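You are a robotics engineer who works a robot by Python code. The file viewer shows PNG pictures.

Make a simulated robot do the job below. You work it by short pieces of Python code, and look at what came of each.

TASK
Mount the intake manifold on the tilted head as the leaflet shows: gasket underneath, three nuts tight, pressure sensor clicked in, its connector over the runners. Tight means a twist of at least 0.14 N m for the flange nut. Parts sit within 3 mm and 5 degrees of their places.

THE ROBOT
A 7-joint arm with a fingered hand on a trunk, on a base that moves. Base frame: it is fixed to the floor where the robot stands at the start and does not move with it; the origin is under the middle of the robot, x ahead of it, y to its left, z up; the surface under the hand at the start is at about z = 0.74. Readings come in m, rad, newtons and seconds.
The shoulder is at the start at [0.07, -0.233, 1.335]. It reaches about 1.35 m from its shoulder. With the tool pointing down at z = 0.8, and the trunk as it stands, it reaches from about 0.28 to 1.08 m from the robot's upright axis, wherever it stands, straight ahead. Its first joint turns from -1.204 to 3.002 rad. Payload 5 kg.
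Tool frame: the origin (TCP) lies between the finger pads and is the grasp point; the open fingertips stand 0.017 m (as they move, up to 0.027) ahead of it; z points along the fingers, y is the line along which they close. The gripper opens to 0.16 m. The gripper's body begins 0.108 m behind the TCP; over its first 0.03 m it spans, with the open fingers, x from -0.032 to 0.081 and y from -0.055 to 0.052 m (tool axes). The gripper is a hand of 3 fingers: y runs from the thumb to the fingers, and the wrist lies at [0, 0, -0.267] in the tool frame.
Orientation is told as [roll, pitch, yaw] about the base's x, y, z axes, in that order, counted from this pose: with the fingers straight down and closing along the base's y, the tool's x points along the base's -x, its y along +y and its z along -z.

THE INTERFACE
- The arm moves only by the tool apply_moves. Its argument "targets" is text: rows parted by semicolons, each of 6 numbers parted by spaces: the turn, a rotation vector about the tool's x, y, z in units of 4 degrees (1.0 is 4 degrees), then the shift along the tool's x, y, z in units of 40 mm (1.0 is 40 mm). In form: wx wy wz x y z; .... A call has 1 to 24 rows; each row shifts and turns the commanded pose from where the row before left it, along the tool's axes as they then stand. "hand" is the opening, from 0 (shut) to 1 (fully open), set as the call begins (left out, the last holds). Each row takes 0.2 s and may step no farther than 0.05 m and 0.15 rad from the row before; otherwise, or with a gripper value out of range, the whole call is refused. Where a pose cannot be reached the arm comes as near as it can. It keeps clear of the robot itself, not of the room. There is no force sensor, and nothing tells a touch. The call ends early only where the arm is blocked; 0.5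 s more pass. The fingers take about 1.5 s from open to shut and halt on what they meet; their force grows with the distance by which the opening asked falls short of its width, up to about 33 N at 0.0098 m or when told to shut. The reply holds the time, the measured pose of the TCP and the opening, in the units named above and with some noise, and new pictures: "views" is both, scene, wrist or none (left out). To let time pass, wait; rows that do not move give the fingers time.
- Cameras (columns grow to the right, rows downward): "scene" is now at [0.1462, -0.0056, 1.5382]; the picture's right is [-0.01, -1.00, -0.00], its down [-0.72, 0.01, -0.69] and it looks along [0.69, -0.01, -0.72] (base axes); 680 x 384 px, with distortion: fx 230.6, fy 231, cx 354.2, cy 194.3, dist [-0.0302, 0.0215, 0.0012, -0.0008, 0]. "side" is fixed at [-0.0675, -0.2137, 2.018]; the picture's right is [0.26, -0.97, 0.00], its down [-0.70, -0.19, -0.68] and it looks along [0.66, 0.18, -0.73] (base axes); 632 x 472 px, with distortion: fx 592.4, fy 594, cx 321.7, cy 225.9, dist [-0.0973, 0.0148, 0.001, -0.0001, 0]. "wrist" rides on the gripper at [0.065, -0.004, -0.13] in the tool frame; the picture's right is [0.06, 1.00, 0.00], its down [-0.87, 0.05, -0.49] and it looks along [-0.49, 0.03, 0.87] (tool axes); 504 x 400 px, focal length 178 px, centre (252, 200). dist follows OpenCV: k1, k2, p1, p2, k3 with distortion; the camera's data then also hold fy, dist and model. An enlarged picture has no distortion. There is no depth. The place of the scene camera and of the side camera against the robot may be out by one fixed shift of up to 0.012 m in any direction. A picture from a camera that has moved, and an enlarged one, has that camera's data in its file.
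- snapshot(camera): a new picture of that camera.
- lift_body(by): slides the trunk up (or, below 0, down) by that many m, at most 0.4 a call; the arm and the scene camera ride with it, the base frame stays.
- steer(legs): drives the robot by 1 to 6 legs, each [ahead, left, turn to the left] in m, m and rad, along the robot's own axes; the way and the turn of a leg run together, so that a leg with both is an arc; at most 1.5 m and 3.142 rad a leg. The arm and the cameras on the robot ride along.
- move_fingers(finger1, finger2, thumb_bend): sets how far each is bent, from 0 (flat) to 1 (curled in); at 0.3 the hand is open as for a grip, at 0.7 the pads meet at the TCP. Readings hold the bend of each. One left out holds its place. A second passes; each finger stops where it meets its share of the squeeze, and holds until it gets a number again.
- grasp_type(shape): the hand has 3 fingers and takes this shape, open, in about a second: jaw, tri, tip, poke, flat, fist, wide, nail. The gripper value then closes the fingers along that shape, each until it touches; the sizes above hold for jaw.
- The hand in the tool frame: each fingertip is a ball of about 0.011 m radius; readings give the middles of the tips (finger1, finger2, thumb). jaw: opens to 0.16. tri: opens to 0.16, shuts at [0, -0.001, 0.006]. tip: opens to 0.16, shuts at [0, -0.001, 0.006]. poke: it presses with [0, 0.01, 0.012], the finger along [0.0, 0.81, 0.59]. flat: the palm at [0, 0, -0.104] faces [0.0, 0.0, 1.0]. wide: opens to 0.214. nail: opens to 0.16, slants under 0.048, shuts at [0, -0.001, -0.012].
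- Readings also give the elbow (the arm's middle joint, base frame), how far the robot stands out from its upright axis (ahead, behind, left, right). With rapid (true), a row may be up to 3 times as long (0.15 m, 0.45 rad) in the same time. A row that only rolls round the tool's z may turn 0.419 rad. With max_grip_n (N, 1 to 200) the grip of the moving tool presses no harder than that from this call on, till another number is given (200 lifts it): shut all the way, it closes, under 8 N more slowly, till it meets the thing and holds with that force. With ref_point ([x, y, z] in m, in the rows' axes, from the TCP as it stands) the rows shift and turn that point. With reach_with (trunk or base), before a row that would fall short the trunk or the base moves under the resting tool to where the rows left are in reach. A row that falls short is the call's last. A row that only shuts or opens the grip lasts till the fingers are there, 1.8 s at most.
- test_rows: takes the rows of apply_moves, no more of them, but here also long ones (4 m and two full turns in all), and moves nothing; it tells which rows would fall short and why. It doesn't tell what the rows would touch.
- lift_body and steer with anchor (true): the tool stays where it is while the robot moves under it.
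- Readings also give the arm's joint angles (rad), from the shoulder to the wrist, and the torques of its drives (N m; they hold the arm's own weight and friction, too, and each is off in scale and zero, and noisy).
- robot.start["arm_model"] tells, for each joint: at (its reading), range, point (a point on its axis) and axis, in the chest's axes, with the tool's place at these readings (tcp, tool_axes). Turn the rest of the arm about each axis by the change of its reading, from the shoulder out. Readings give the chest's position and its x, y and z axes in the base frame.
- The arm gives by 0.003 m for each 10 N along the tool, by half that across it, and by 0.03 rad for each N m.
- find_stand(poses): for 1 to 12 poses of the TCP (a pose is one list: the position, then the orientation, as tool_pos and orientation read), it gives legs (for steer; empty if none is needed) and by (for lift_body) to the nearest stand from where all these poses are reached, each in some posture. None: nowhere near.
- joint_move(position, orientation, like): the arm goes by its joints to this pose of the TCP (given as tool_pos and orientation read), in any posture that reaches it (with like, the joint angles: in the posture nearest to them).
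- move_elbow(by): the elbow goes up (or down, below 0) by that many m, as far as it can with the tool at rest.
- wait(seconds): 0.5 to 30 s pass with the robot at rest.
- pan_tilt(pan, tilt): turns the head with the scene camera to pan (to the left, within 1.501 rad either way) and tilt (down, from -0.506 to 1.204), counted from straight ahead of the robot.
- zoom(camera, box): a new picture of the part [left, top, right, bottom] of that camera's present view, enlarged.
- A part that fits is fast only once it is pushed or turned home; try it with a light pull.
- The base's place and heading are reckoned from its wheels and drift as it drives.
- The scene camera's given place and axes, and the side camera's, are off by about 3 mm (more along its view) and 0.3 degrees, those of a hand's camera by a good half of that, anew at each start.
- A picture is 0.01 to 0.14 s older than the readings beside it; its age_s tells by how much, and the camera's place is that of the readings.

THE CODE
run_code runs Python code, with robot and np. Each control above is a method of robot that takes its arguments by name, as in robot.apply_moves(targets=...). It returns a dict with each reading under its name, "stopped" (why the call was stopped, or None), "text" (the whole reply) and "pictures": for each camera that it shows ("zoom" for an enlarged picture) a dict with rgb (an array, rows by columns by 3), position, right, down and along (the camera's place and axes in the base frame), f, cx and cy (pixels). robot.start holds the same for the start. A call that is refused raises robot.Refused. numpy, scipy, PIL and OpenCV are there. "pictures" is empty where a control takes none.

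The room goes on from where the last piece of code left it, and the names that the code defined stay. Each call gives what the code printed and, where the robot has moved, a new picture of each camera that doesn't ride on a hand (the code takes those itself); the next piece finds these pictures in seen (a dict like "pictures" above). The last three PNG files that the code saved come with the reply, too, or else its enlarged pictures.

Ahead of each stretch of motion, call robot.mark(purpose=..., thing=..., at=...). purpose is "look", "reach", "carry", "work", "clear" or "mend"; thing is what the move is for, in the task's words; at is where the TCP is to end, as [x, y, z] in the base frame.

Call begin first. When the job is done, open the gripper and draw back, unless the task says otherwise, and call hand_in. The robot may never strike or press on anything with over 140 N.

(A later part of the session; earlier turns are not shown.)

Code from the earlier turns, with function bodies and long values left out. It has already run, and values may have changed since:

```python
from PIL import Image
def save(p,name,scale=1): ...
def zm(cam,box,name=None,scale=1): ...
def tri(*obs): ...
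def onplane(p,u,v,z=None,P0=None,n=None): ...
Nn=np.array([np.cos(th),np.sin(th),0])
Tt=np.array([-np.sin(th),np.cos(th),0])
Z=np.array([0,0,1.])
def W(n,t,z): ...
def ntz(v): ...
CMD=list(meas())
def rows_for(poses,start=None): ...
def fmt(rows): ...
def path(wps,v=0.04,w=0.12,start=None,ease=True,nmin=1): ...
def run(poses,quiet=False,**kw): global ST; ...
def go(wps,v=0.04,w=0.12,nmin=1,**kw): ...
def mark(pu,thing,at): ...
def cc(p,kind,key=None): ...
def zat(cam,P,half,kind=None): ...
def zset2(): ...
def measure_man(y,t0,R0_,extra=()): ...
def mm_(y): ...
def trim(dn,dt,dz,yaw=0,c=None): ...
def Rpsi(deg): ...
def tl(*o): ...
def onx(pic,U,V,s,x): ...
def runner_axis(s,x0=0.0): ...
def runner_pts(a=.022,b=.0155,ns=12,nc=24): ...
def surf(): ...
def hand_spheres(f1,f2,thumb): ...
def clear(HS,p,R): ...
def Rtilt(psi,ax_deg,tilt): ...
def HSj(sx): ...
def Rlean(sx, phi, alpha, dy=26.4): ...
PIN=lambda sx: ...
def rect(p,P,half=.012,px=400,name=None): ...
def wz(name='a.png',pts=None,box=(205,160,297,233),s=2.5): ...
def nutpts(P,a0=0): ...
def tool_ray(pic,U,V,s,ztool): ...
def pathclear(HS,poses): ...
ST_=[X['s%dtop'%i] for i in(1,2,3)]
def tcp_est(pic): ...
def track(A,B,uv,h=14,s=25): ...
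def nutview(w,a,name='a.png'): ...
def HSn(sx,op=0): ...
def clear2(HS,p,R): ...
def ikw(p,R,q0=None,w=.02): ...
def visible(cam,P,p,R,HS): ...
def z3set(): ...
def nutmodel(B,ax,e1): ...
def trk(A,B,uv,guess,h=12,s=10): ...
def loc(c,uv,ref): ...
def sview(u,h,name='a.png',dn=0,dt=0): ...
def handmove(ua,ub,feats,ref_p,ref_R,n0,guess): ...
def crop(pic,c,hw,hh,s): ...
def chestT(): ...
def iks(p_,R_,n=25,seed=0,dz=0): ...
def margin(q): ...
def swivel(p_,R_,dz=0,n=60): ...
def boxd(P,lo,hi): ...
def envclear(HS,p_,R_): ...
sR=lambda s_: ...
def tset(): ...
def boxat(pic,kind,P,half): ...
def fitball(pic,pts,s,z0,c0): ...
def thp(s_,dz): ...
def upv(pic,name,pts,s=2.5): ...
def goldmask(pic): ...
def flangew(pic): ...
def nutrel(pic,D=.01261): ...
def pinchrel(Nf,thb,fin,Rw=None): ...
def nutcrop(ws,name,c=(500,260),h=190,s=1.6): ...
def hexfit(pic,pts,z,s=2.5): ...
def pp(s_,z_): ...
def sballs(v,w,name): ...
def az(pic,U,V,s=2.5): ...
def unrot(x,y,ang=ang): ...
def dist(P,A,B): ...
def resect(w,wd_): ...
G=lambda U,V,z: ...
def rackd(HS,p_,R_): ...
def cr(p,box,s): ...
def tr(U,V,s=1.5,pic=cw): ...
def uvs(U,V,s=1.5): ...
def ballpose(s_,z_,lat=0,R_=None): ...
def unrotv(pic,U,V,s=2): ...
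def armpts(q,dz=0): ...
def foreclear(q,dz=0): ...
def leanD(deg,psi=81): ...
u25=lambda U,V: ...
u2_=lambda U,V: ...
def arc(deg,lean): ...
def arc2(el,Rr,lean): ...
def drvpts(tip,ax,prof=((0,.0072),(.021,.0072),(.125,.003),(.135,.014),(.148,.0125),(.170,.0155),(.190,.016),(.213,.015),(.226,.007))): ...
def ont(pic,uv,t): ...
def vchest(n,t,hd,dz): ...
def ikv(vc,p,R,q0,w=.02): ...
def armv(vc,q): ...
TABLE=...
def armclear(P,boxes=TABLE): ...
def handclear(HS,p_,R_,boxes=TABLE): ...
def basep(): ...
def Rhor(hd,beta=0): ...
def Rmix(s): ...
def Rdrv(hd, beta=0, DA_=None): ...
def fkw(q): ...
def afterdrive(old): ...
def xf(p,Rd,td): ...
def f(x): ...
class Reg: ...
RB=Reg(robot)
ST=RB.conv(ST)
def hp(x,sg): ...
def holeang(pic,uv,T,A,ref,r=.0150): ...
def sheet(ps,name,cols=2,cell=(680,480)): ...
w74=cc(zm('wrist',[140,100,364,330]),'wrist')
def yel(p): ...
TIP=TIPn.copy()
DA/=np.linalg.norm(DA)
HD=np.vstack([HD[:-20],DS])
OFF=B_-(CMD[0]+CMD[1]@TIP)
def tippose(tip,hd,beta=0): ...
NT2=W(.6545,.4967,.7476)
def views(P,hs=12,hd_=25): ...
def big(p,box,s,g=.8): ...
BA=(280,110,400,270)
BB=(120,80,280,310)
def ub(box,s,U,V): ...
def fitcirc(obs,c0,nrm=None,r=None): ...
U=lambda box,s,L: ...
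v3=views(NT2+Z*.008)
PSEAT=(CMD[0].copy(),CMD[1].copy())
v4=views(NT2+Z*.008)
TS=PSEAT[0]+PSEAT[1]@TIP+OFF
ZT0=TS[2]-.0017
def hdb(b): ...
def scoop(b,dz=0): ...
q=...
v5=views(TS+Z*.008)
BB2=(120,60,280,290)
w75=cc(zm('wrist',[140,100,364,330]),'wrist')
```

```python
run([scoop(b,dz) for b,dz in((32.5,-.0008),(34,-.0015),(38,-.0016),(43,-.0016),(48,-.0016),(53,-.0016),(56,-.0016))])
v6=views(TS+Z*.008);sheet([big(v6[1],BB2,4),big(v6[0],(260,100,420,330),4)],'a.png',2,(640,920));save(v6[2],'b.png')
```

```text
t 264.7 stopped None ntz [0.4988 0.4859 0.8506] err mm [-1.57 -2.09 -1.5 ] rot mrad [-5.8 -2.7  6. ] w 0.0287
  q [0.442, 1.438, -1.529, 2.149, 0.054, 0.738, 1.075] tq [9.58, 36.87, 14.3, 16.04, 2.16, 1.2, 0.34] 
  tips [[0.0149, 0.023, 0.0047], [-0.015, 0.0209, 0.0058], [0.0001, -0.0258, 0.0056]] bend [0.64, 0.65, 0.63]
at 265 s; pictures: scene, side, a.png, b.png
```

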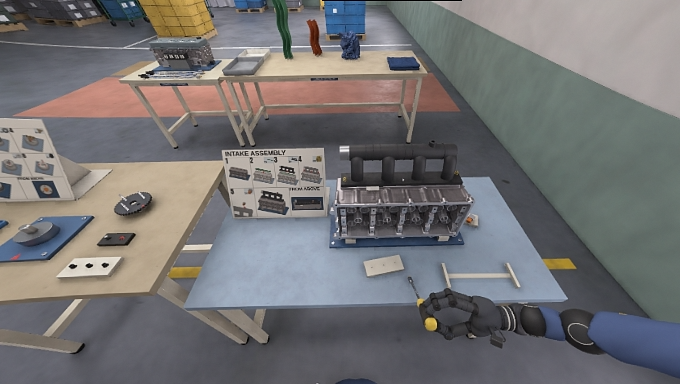

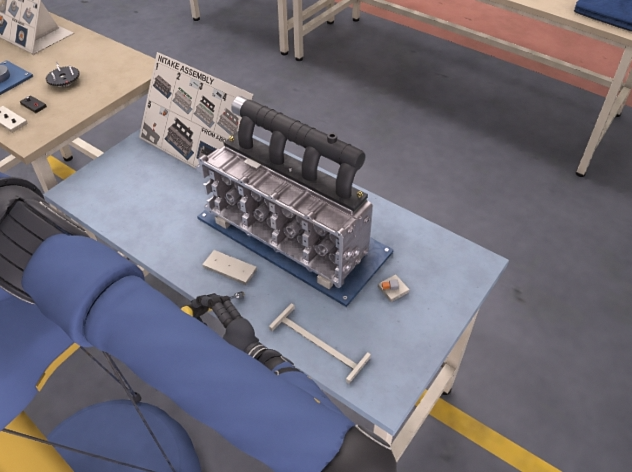

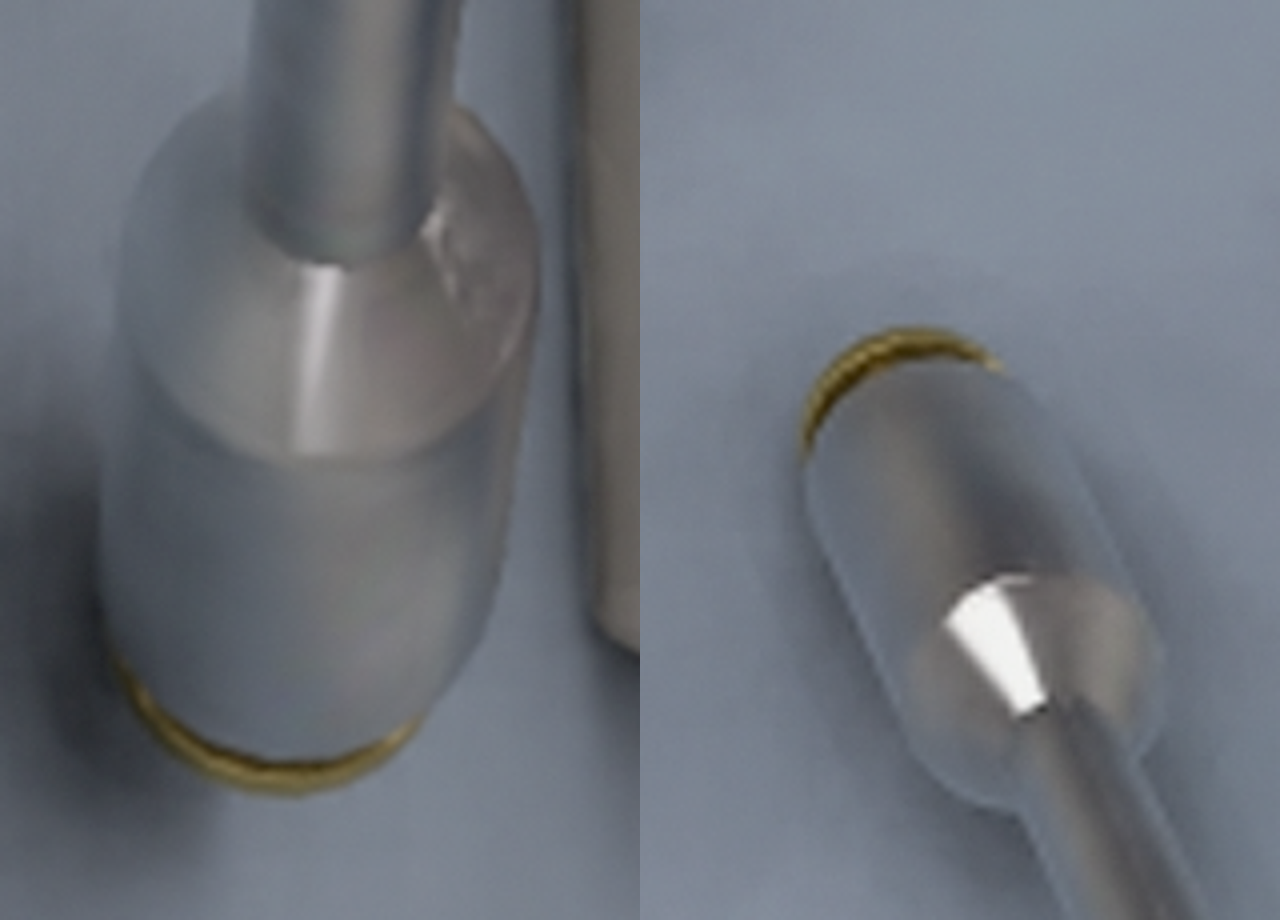

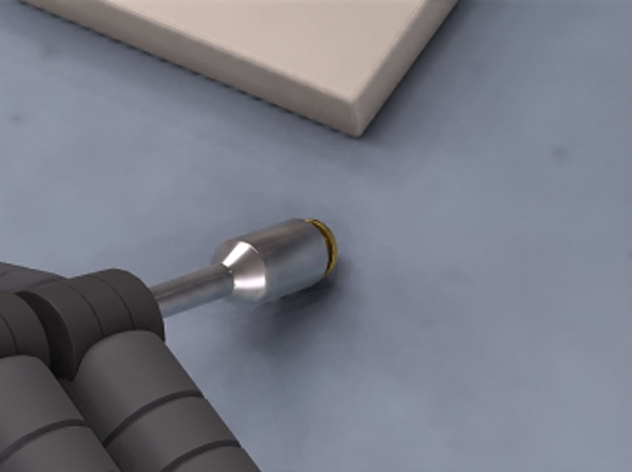

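```python
run([scoop(b,dz) for b,dz in((59,-.0018),(64,-.002),(70,-.002),(76,-.002),(82,-.0016),(87,-.001),(90,-.0005))])
v7=views(TS+Z*.008);sheet([big(v7[1],BB2,4),big(v7[0],(260,100,420,330),4)],'a.png',2,(640,920));save(v7[2],'b.png')
```

```text
t 267.0 stopped None ntz [0.4652 0.4851 0.7518] err mm [-0.06 -2.95 -2.47] rot mrad [-0.3 -3.8  9.5] w 0.0287
  q [0.387, 1.29, -1.656, 1.948, 0.204, 0.864, 0.422] tq [8.91, 38.2, 11.94, 16.84, 1.84, 1.23, 0.27] 
  tips [[0.0149, 0.023, 0.0047], [-0.015, 0.0209, 0.0058], [0.0001, -0.0258, 0.0056]] bend [0.64, 0.65, 0.63]
at 267 s; pictures: scene, side, a.png, b.png
```

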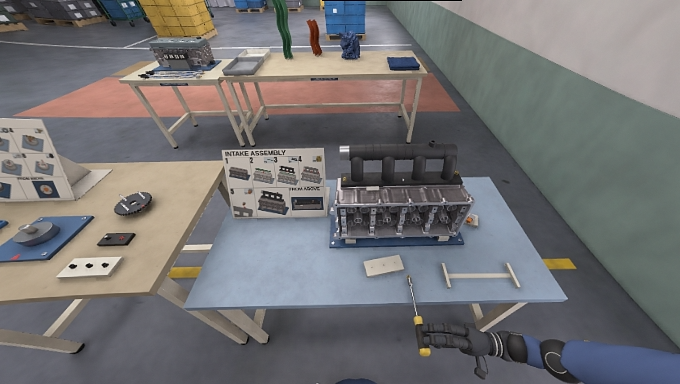

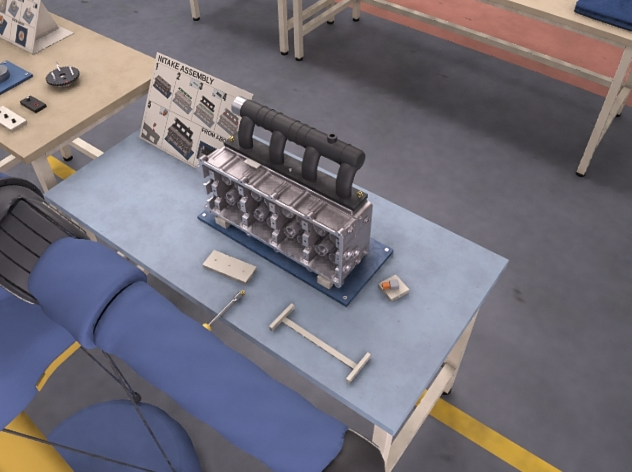

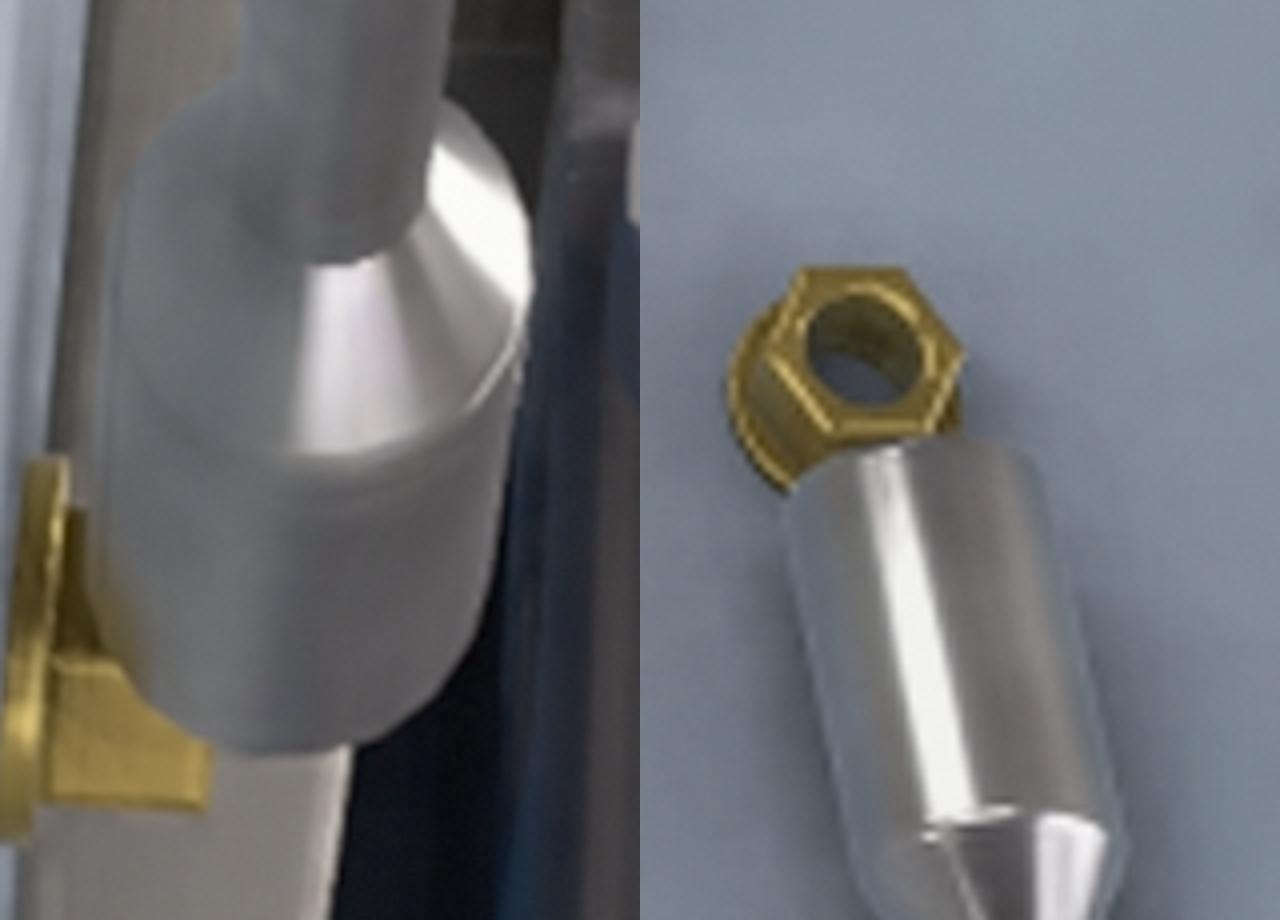

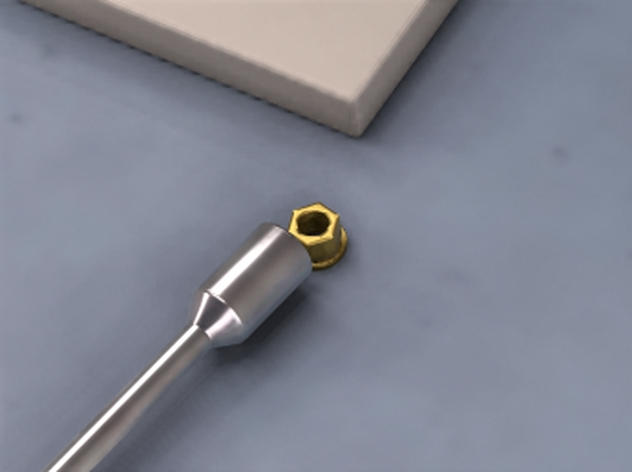

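```python
BS_=(260,100,420,330)
hx=hexfit(v7[0],[ub(BS_,4,u-640,v) for u,v in((803,268),(906,267),(967,352),(935,433),(830,436),(768,358))],.7476,1);print(ntz(hx[0]),hx[1:])
Nd=onplane(v7[2],316,221,z=.7476);print(ntz(Nd),ntz(tri((v7[0],*ub(BS_,4,866-640,350)),(v7[2],316,221))[0]))
ax7=CMD[1]@DA
E7,e=tri((v7[0],*ub(BS_,4,912-640,492)),(v7[2],283,250));S7,e2=tri((v7[0],*ub(BS_,4,995-640,880)),(v7[2],219,318));print(ntz(E7),e,ntz(S7),e2,ntz(CMD[0]+CMD[1]@TIP+OFF))
E6,e=tri((v6[0],*ub(BS_,4,1033-640,690)),(v6[2],241,271));p6,R6=scoop(56,-.0016);print(ntz(E6+R6@DA*.0215),e,ntz(p6+R6@TIP+OFF))
```

```text
[0.6568 0.5002 0.7476] (np.float64(59.384490434663206), np.float64(0.005748552250591714))
[0.6586 0.5014 0.7476] [0.6571 0.5005 0.749 ]
[0.6471 0.5    0.751 ] [0. 0.] [0.6257 0.4993 0.7504] [0.0005 0.0005] [0.6455 0.4963 0.7493]
[0.6501 0.4977 0.7487] [0.0007 0.0007] [0.6494 0.4963 0.7471]
at 267 s; pictures: none, as the robot has not moved
```

```python
TIP=TIP+np.array([.0003,0,.0026]);DA=TIP-np.array([0,-.001,.010]);DA/=np.linalg.norm(DA)
NT2b=W(.6568,.5002,.7476);corr0=TS-np.r_[NT2[:2],0]*1-Z*TS[2];print(ntz(corr0))
NTc=NT2b+corr0+Z*(TS[2]-.0017+.0081-.7476)    # nut top in my command terms
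wp=[tippose(W(.645,.4975,.757),90,84),tippose(W(.649,.499,.764),91,60),tippose(NTc+Z*.010-Nn*.002,92,22),tippose(NTc+Z*.0055,92.4,2),tippose(NTc+Z*.003,92.4,0)]
print(ntz(NTc),[handclear(HD[:-20],*p) for p in wp])
mark('mend','flange nut',wp[-1][0]);go(wp,v=.03,w=.13)
v8=views(NT2b+Z*.008);sheet([big(v8[0],BA,5),big(v8[1],BB2,4)],'a.png',2,(640,920));save(v8[2],'b.png')
```

```text
[-0.0009 -0.0004  0.    ]
[0.6559 0.4998 0.7504] [79, 108, 111, 46, 40]
t 270.3 stopped None ntz [0.6567 0.4922 0.9352] err mm [ 0.46  0.58 -1.53] rot mrad [-3.3 -7.2  5.5] w 0.0287
  q [0.724, 1.344, -1.333, 2.056, -0.304, 0.794, 2.251] tq [19.65, 31.65, 22.31, 13.45, 2.83, 0.93, 0.5] 
  tips [[0.0149, 0.023, 0.0047], [-0.015, 0.0209, 0.0058], [0.0001, -0.0258, 0.0056]] bend [0.64, 0.65, 0.63]
at 270 s; pictures: scene, side, a.png, b.png
```

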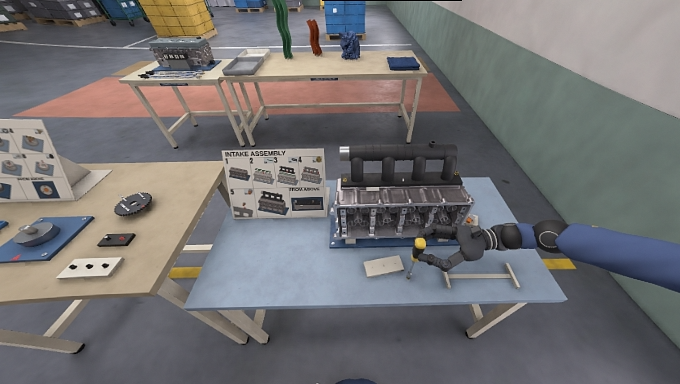

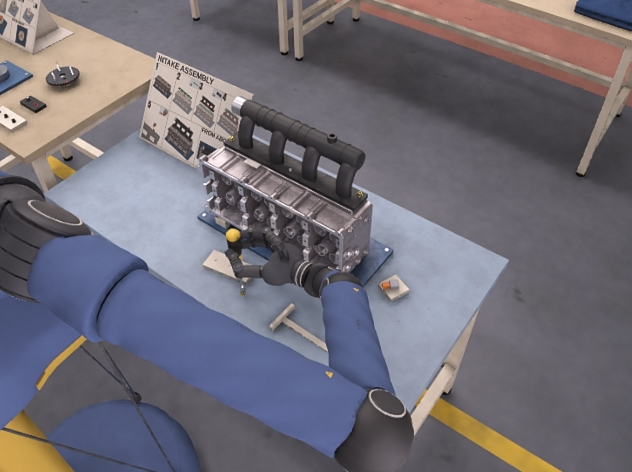

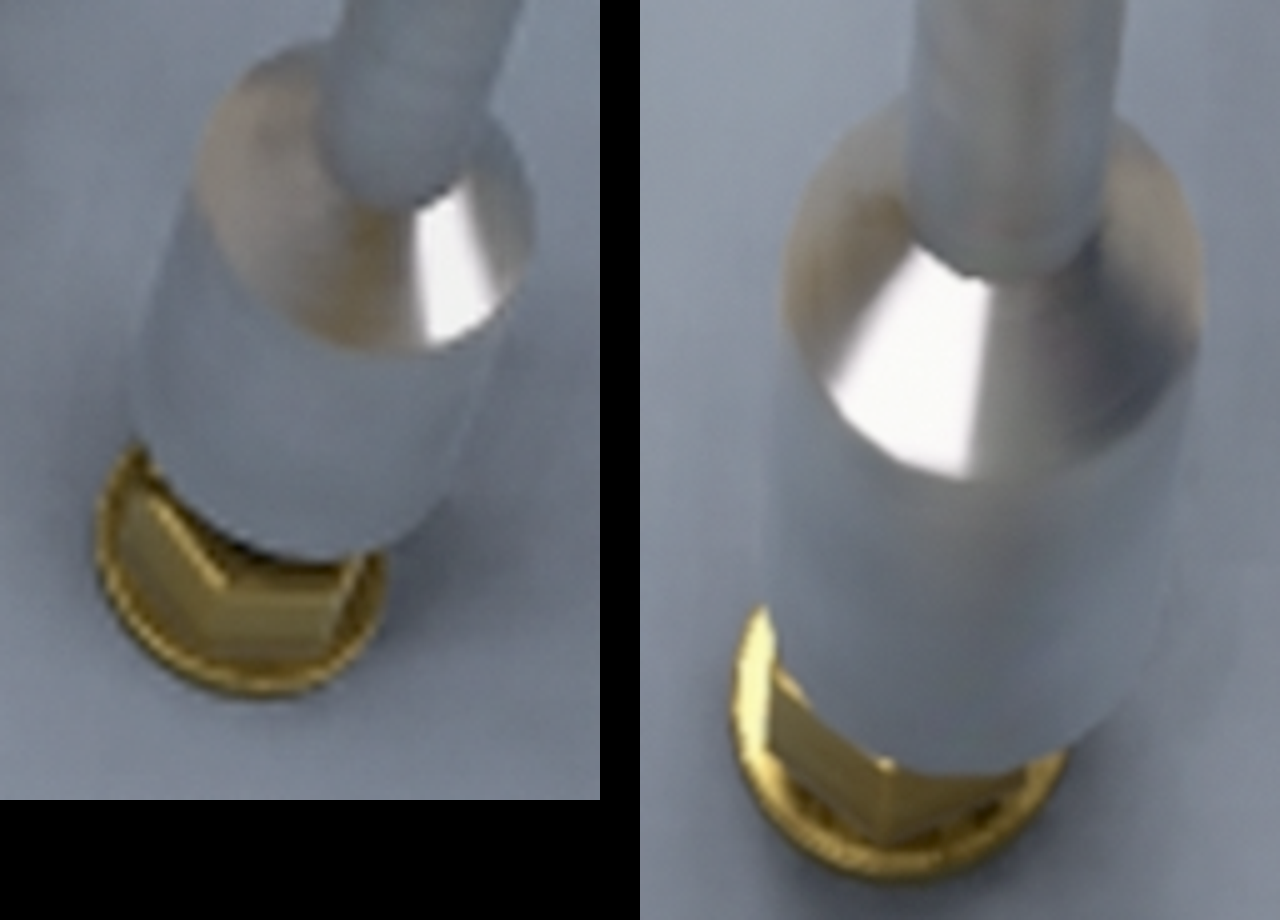

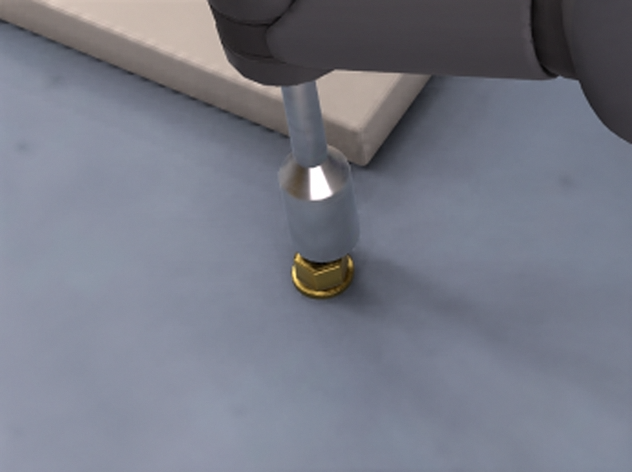

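```python
U2=lambda box,s,L:[ub(box,s,u-640,v) for u,v in L]
En=fitcirc([(v8[0],U(BA,5,[(140,440),(175,495),(240,545),(320,560),(390,548),(440,510)])),(v8[1],U2(BB2,4,[(778,662),(820,720),(885,762),(960,775),(1040,760),(1115,705)]))],NT2b,r=.0072)
Sh=fitcirc([(v8[0],U(BA,5,[(198,165),(220,260),(300,333),(390,353),(480,325),(537,230),(500,105),(260,65)])),(v8[1],U2(BB2,4,[(783,280),(820,385),(890,455),(980,480),(1080,460),(1170,385),(1207,290),(1170,165),(830,160)]))],NT2b+Z*.02)
Fl=fitcirc([(v8[0],U(BA,5,[(92,535),(110,615),(175,678),(260,702),(340,680),(390,610)])),(v8[1],U2(BB2,4,[(728,705),(745,790),(810,860),(900,888),(990,862),(1055,790)]))],NT2b-Z*.008,r=.0066)
for c in(En,Sh,Fl): print(ntz(c[0]),c[1:],np.round(ntz(c[0]-Fl[0])*1e3,2))
```

```text
[0.66   0.4985 0.7481] (0.0072, np.float64(0.1777137996178178)) [ 1.67 -0.85 12.55]
[0.6599 0.4988 0.7704] (np.float64(0.007460024745191211), np.float64(0.21169630690112123)) [ 1.6  -0.48 34.92]
[0.6583 0.4993 0.7355] (0.0066, np.float64(0.18652911655569845)) [0. 0. 0.]
at 270 s; pictures: none, as the robot has not moved
```

```python
p0_,R0_=CMD[0].copy(),CMD[1].copy();d_=W(-.0013,.0006,0)
run([(p0_+d_-Z*.0012,R0_),(p0_+d_-Z*.003,R0_),(p0_+d_-Z*.0048,R0_),(p0_+d_-Z*.0063,R0_),(p0_+d_-Z*.0075,R0_)])
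v9=views(NT2b+Z*.008);sheet([big(v9[0],BA,5),big(v9[1],BB2,4)],'a.png',2,(640,920));save(v9[2],'b.png')
```

```text
t 271.6 stopped None ntz [0.6542 0.4912 0.9272] err mm [-0.75 -1.03 -2.03] rot mrad [-1.7 -5.6  7.4] w 0.0287
  q [0.716, 1.34, -1.339, 2.049, -0.302, 0.796, 2.241] tq [19.57, 31.01, 20.59, 12.8, 2.5, 0.96, 0.41] 
  tips [[0.0149, 0.023, 0.0047], [-0.015, 0.0209, 0.0058], [0.0001, -0.0258, 0.0056]] bend [0.64, 0.65, 0.63]
at 272 s; pictures: scene, side, a.png, b.png
```

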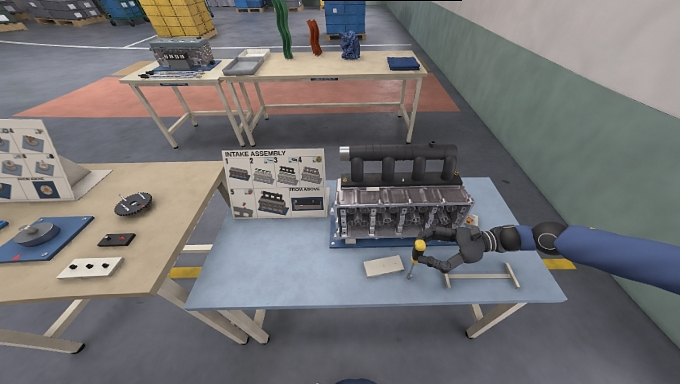

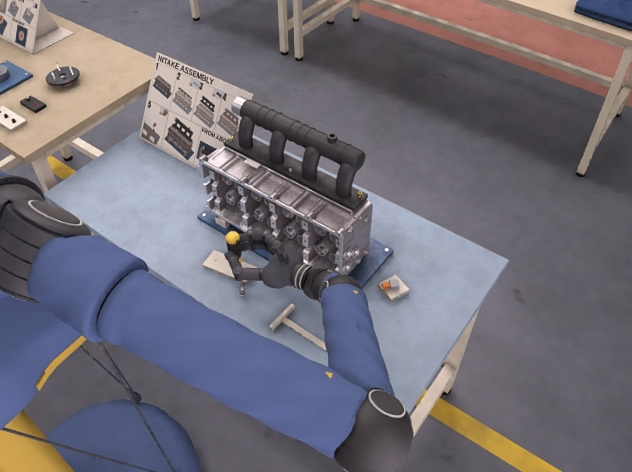

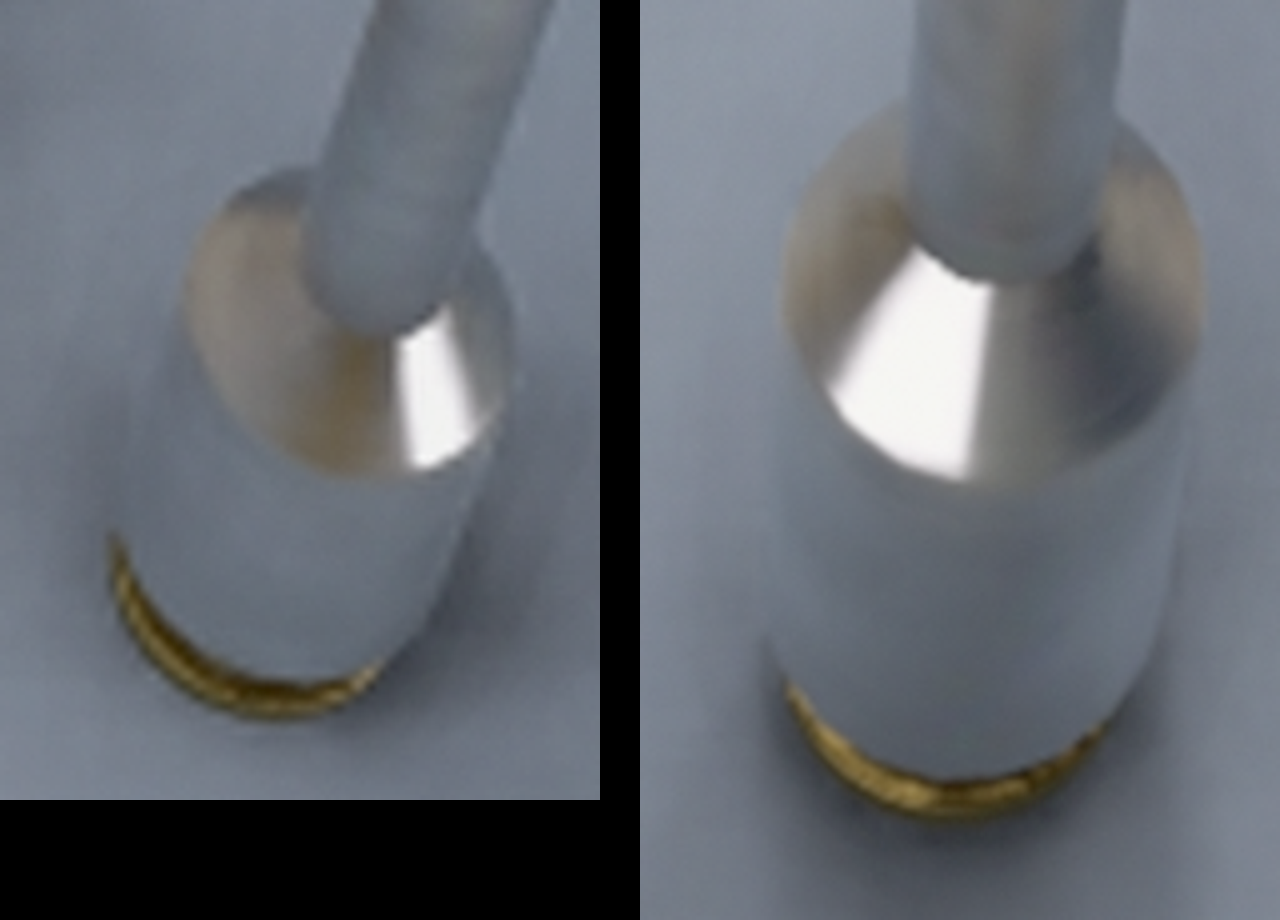

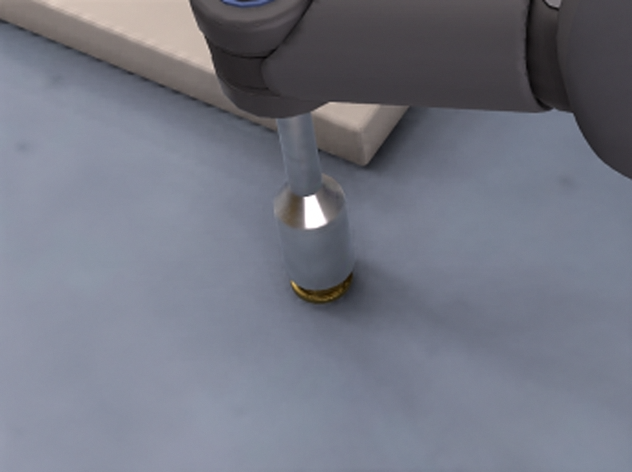

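```python
TS2=CMD[0]+CMD[1]@TIP+OFF;print(ntz(TS2))
def scoop2(b,dz=0):
    z=np.interp(b,[0,10,20,32,45,56,70,90,100],[.7433,.7440,.7445,.7448,.7447,.7444,.7443,.7445,.7445])
    return tippose(np.r_[TS2[:2],z+dz]+Nn*.011*(b/90)**1.2-Tt*.001*b/90,92.4-2.4*b/90,b)
mark('carry','flange nut',scoop2(90)[0])
run([scoop2(0,.001),scoop2(0)]+[scoop2(b) for b in(2,6,12,18,24,30,36,42,48,53,55)])
v10=views(TS2+Z*.004+Nn*.004);sheet([big(v10[1],BB2,4),big(v10[0],BS_,4)],'a.png',2,(640,920));save(v10[2],'b.png')
```

```text
[0.6546 0.5004 0.7459]
t 274.7 stopped None ntz [0.5153 0.4883 0.8483] err mm [ 1.84 -0.81 -3.79] rot mrad [-2.8 -5.9  8.7] w 0.0287
  q [0.504, 1.419, -1.562, 2.133, 0.04, 0.735, 1.108] tq [10.28, 37.35, 14.36, 16.24, 1.8, 1.05, 0.54] 
  tips [[0.0149, 0.023, 0.0047], [-0.015, 0.0209, 0.0058], [0.0001, -0.0258, 0.0056]] bend [0.64, 0.65, 0.63]
at 275 s; pictures: scene, side, a.png, b.png
```

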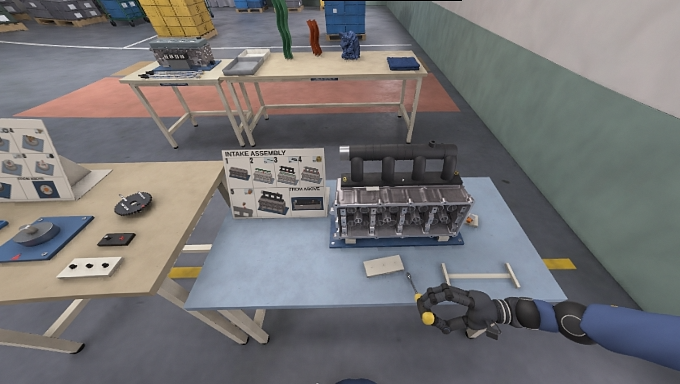

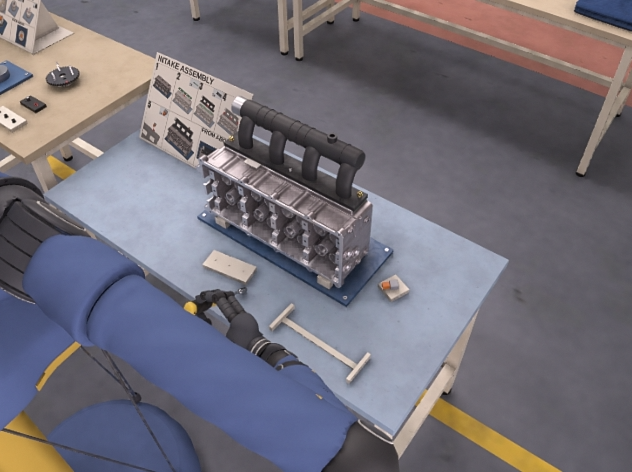

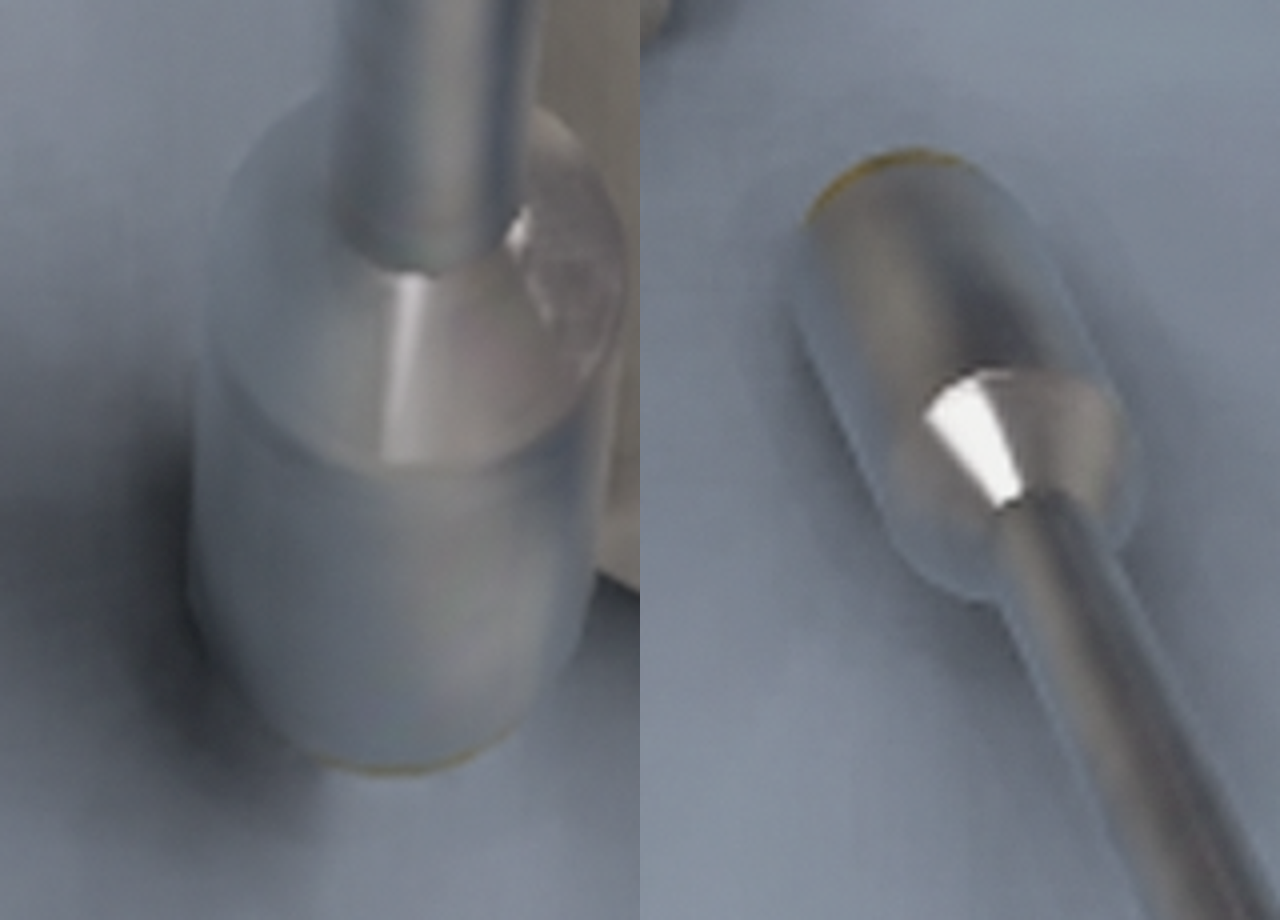

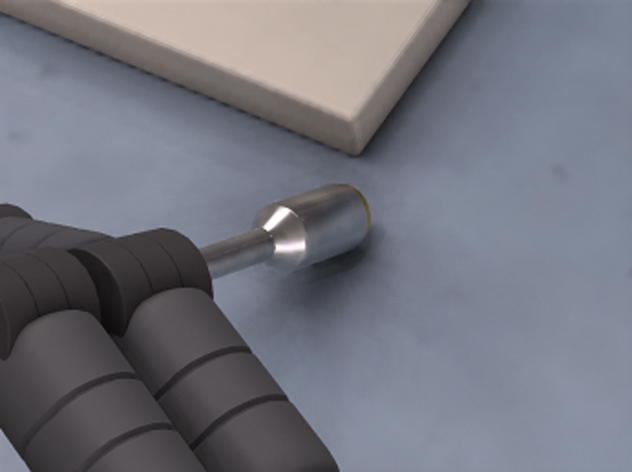

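```python
run([scoop2(b,.0003) for b in(58,63,69,75,81,86,89,90.5)])
v11=views(TS2+Z*.004+Nn*.004);sheet([big(v11[1],BB2,4),big(v11[0],BS_,4)],'a.png',2,(640,920));save(v11[2],'b.png')
```

```text
t 276.8 stopped None ntz [0.4857 0.4897 0.7428] err mm [ 0.44 -1.47 -5.4 ] rot mrad [-1.8  2.2  9.4] w 0.0269
  q [0.41, 1.264, -1.663, 1.92, 0.229, 0.855, 0.456] tq [8.42, 36.19, 11.69, 15.73, 1.47, 1.07, 0.44] 
  tips [[0.015, 0.0234, 0.0063], [-0.015, 0.0209, 0.0058], [-0.0002, -0.0258, 0.0039]] bend [0.64, 0.65, 0.63]
at 277 s; pictures: scene, side, a.png, b.png
```

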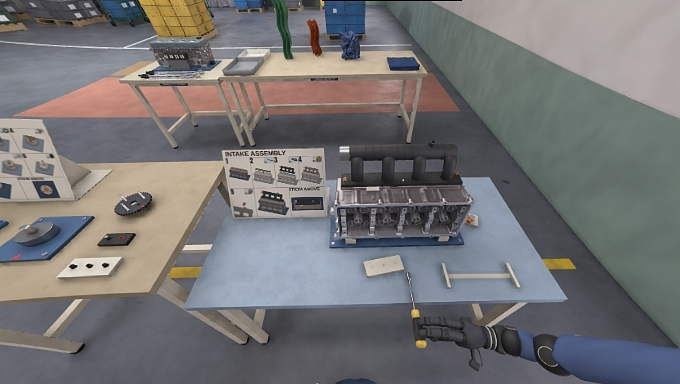

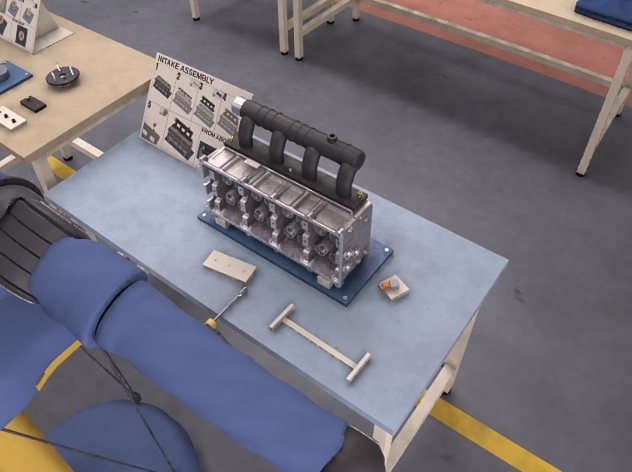

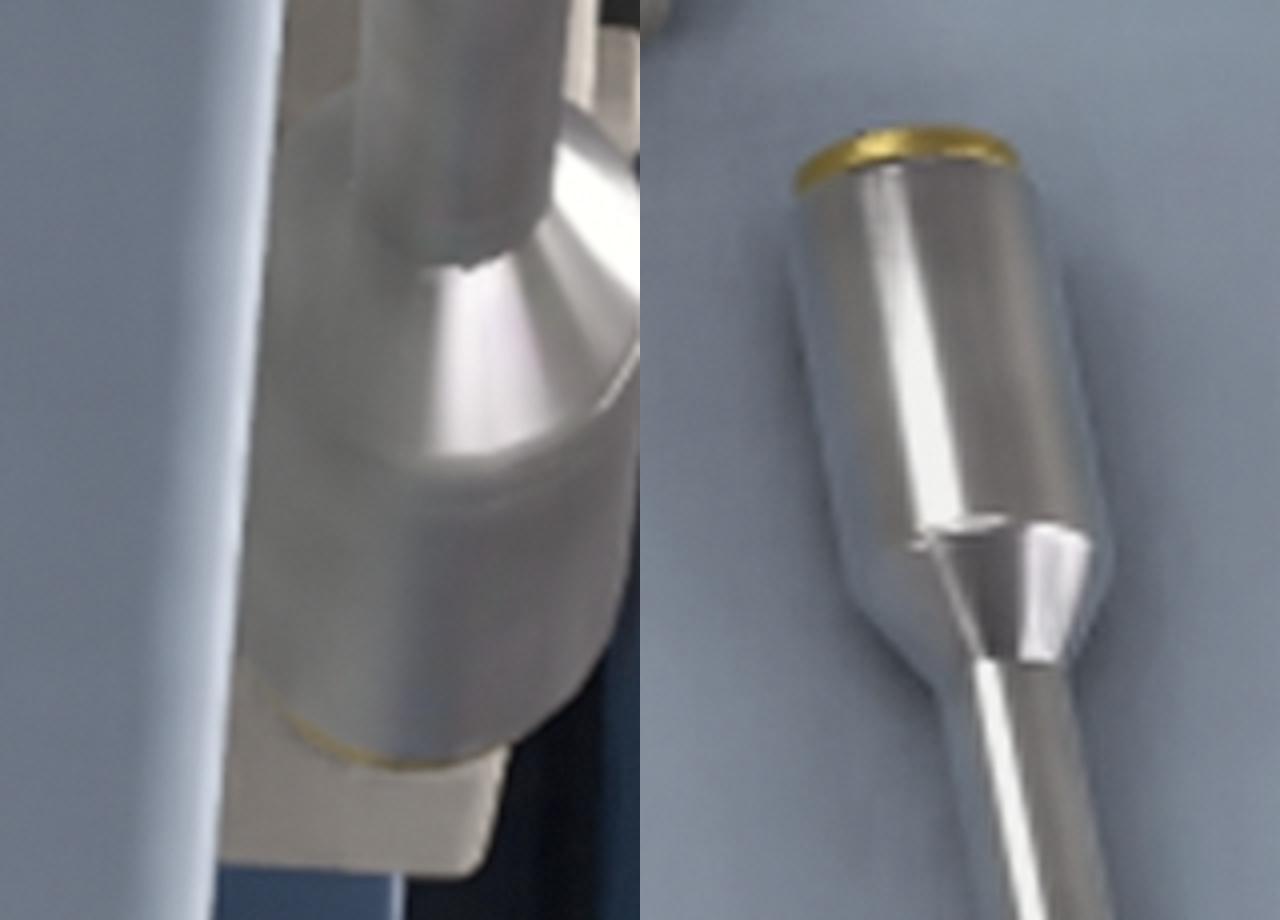

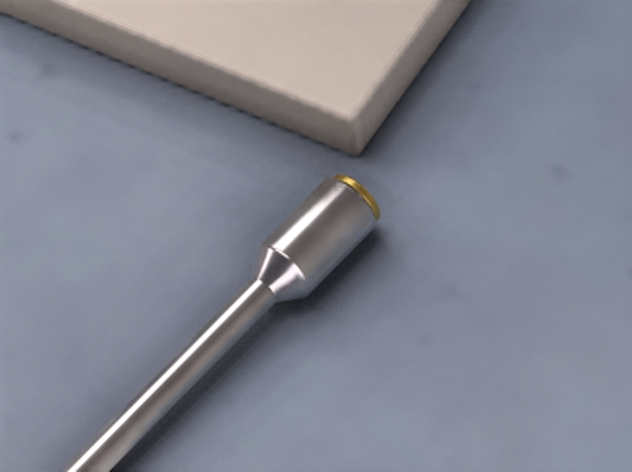

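```python
tc=CMD[0]+CMD[1]@TIP+OFF;print(ntz(tc))
wp=[tippose(tc+Z*.005,90,91.5),tippose(tc+Z*.0125,90,95),tippose(tc+Z*.027,90,102),tippose(tc+Z*.033,90,104)]
mark('carry','flange nut',tippose(ST_[1],90,0)[0]);go(wp,v=.01,w=.04)
BWt=[225,266,275,306]
v12=views(tc+Z*.035-Nn*.005);sheet([big(v12[1],(80,70,240,300),4),big(v12[0],BS_,4)],'a.png',2,(640,920));save(v12[2],'b.png')
```

```text
[0.6657 0.4994 0.7448]
t 278.7 stopped None ntz [0.4915 0.4897 0.7363] err mm [ 1.13 -1.48 -3.04] rot mrad [-2.9 -2.7 11.3] w 0.0271
  q [0.414, 1.236, -1.674, 1.88, 0.26, 0.897, 0.239] tq [10.04, 37.36, 12.53, 17.36, 1.74, 1.21, 0.26] 
  tips [[0.0152, 0.0244, 0.0057], [-0.015, 0.0209, 0.0058], [-0.0002, -0.0258, 0.0039]] bend [0.64, 0.65, 0.63]
at 279 s; pictures: scene, side, a.png, b.png
```

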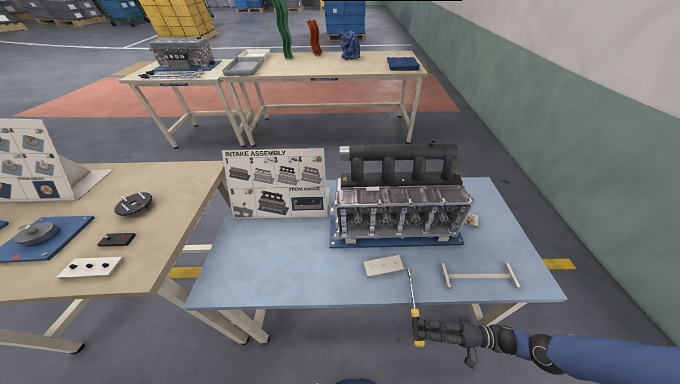

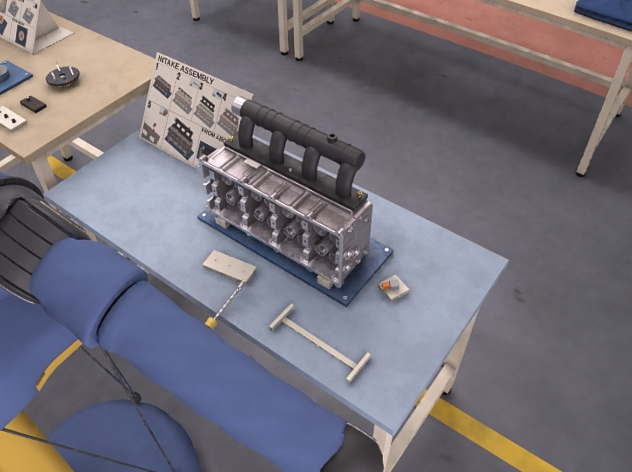

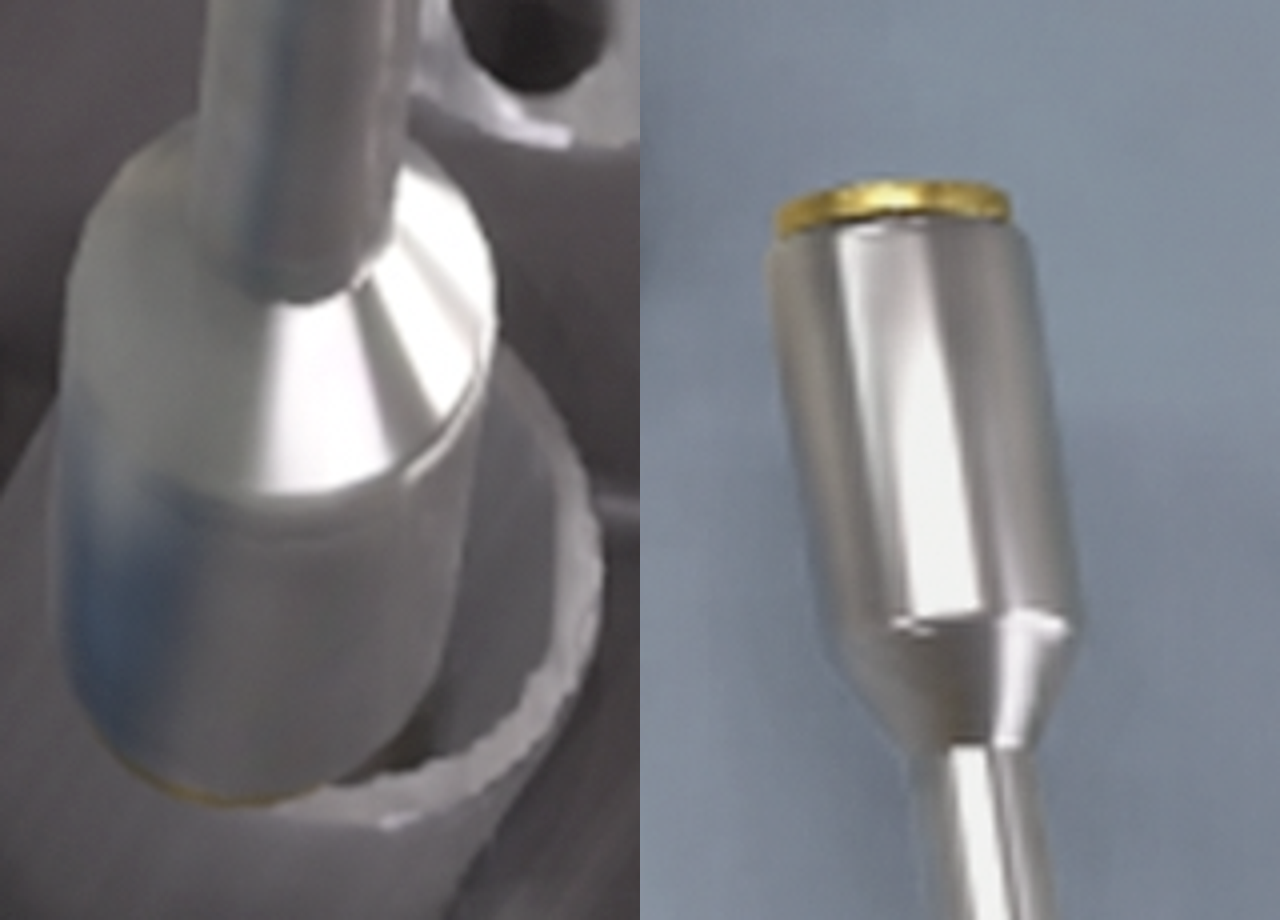

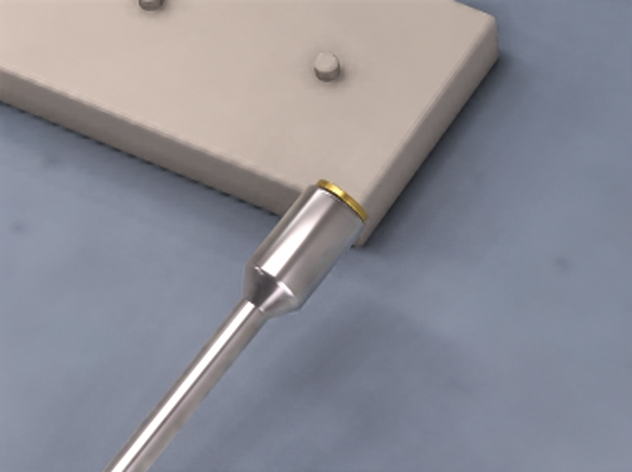

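```python
TABLE[5]=((.79,.265,.74),(1.02,.78,.99));TABLE[6]=((.893,.335,1.0),(.98,.735,1.108))
wp=[tippose(W(.675,.503,.88),90,105),tippose(W(.70,.508,1.01),90,104),tippose(W(.745,.511,1.047),90,103),tippose(W(.82,.513,1.04),90,100),tippose(W(.872,.5135,1.022),90,95)]
ps=path(wp,.025,.06);q=np.array(ST['joint angles']);print(len(ps))
for p_,R_ in ps[1::2]+ps[-1:]: q,e=ikw(p_,R_,q);print(ntz(p_+R_@TIP+OFF),np.round(q,2),round(e,3),armclear(armpts(q)),handclear(HD[:-20],p_,R_),handclear(HD[-20:],p_+OFF,R_))
print(RB.test_rows(targets=fmt(rows_for(ps)))['text'])
```

```text
18
[0.6686 0.5006 0.817 ] [ 0.43  1.28 -1.66  1.95  0.26  0.87  0.26] 0.0 73 49 36
[0.6736 0.5025 0.8673] [ 0.46  1.35 -1.64  2.05  0.23  0.84  0.27] 0.0 88 50 81
[0.6798 0.5043 0.9169] [ 0.49  1.41 -1.62  2.14  0.21  0.81  0.31] 0.0 118 80 103
[0.6876 0.5058 0.9668] [ 0.52  1.47 -1.59  2.22  0.19  0.78  0.36] 0.0 156 123 95
[0.7    0.508  1.0099] [ 0.56  1.52 -1.55  2.28  0.18  0.76  0.43] 0.0 192 162 85
[0.7355 0.5105 1.0449] [ 0.62  1.53 -1.5   2.3   0.16  0.73  0.54] 0.0 220 195 70
[0.7831 0.5123 1.0439] [ 0.67  1.48 -1.46  2.25  0.14  0.72  0.65] 0.0 179 153 47
[0.8351 0.5132 1.0353] [ 0.71  1.42 -1.42  2.18  0.11  0.72  0.76] 0.0 130 103 31
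[0.872  0.5135 1.022 ] [ 0.74  1.38 -1.39  2.12  0.08  0.73  0.85] 0.0 95 68 14
[0.872  0.5135 1.022 ] [ 0.74  1.38 -1.39  2.12  0.08  0.73  0.85] 0.0 95 68 14
every row is in reach
fingertips at the last pose, as now bent (base frame): [[0.795, 0.258, 1.03], [0.822, 0.245, 1.031], [0.814, 0.248, 0.982]]
at 279 s; pictures: scene, side
```

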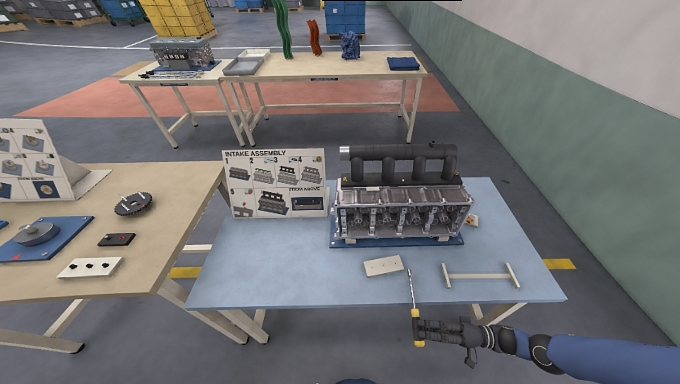

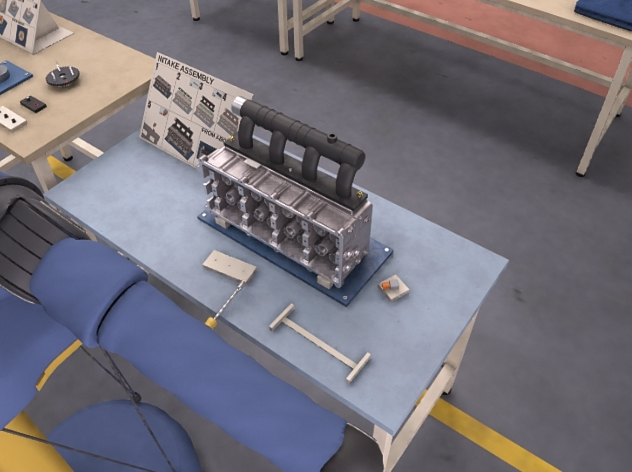

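```python
wp[-1]=tippose(W(.880,.5135,1.010),90,93)
go(wp,v=.025,w=.06)
BWt=[222,264,272,304]
def views2(P): return zat('scene',P,10),cc(zm('wrist',BWt),'wrist'),zat('side',P,20)
PS2=ST_[1]+Z*.004-Nn*.006
v13=views2(PS2);save(v13[0],'a.png',1.8);save(v13[1],'b.png',2);save(v13[2],'c.png',1.8)
```

```text
t 283.0 stopped None ntz [0.6992 0.5037 1.0025] err mm [-0.56 -1.51 -3.08] rot mrad [ 1.9 -4.3 10.9] w 0.028
  q [0.73, 1.367, -1.375, 2.114, 0.056, 0.728, 0.866] tq [19.77, 30.31, 21.85, 13.1, 3.37, 0.72, 0.2] 
  tips [[0.0144, 0.0238, 0.0058], [-0.015, 0.0209, 0.0058], [-0.0003, -0.0266, 0.005]] bend [0.64, 0.65, 0.63]
at 283 s; pictures: scene, side, a.png, b.png, c.png
```

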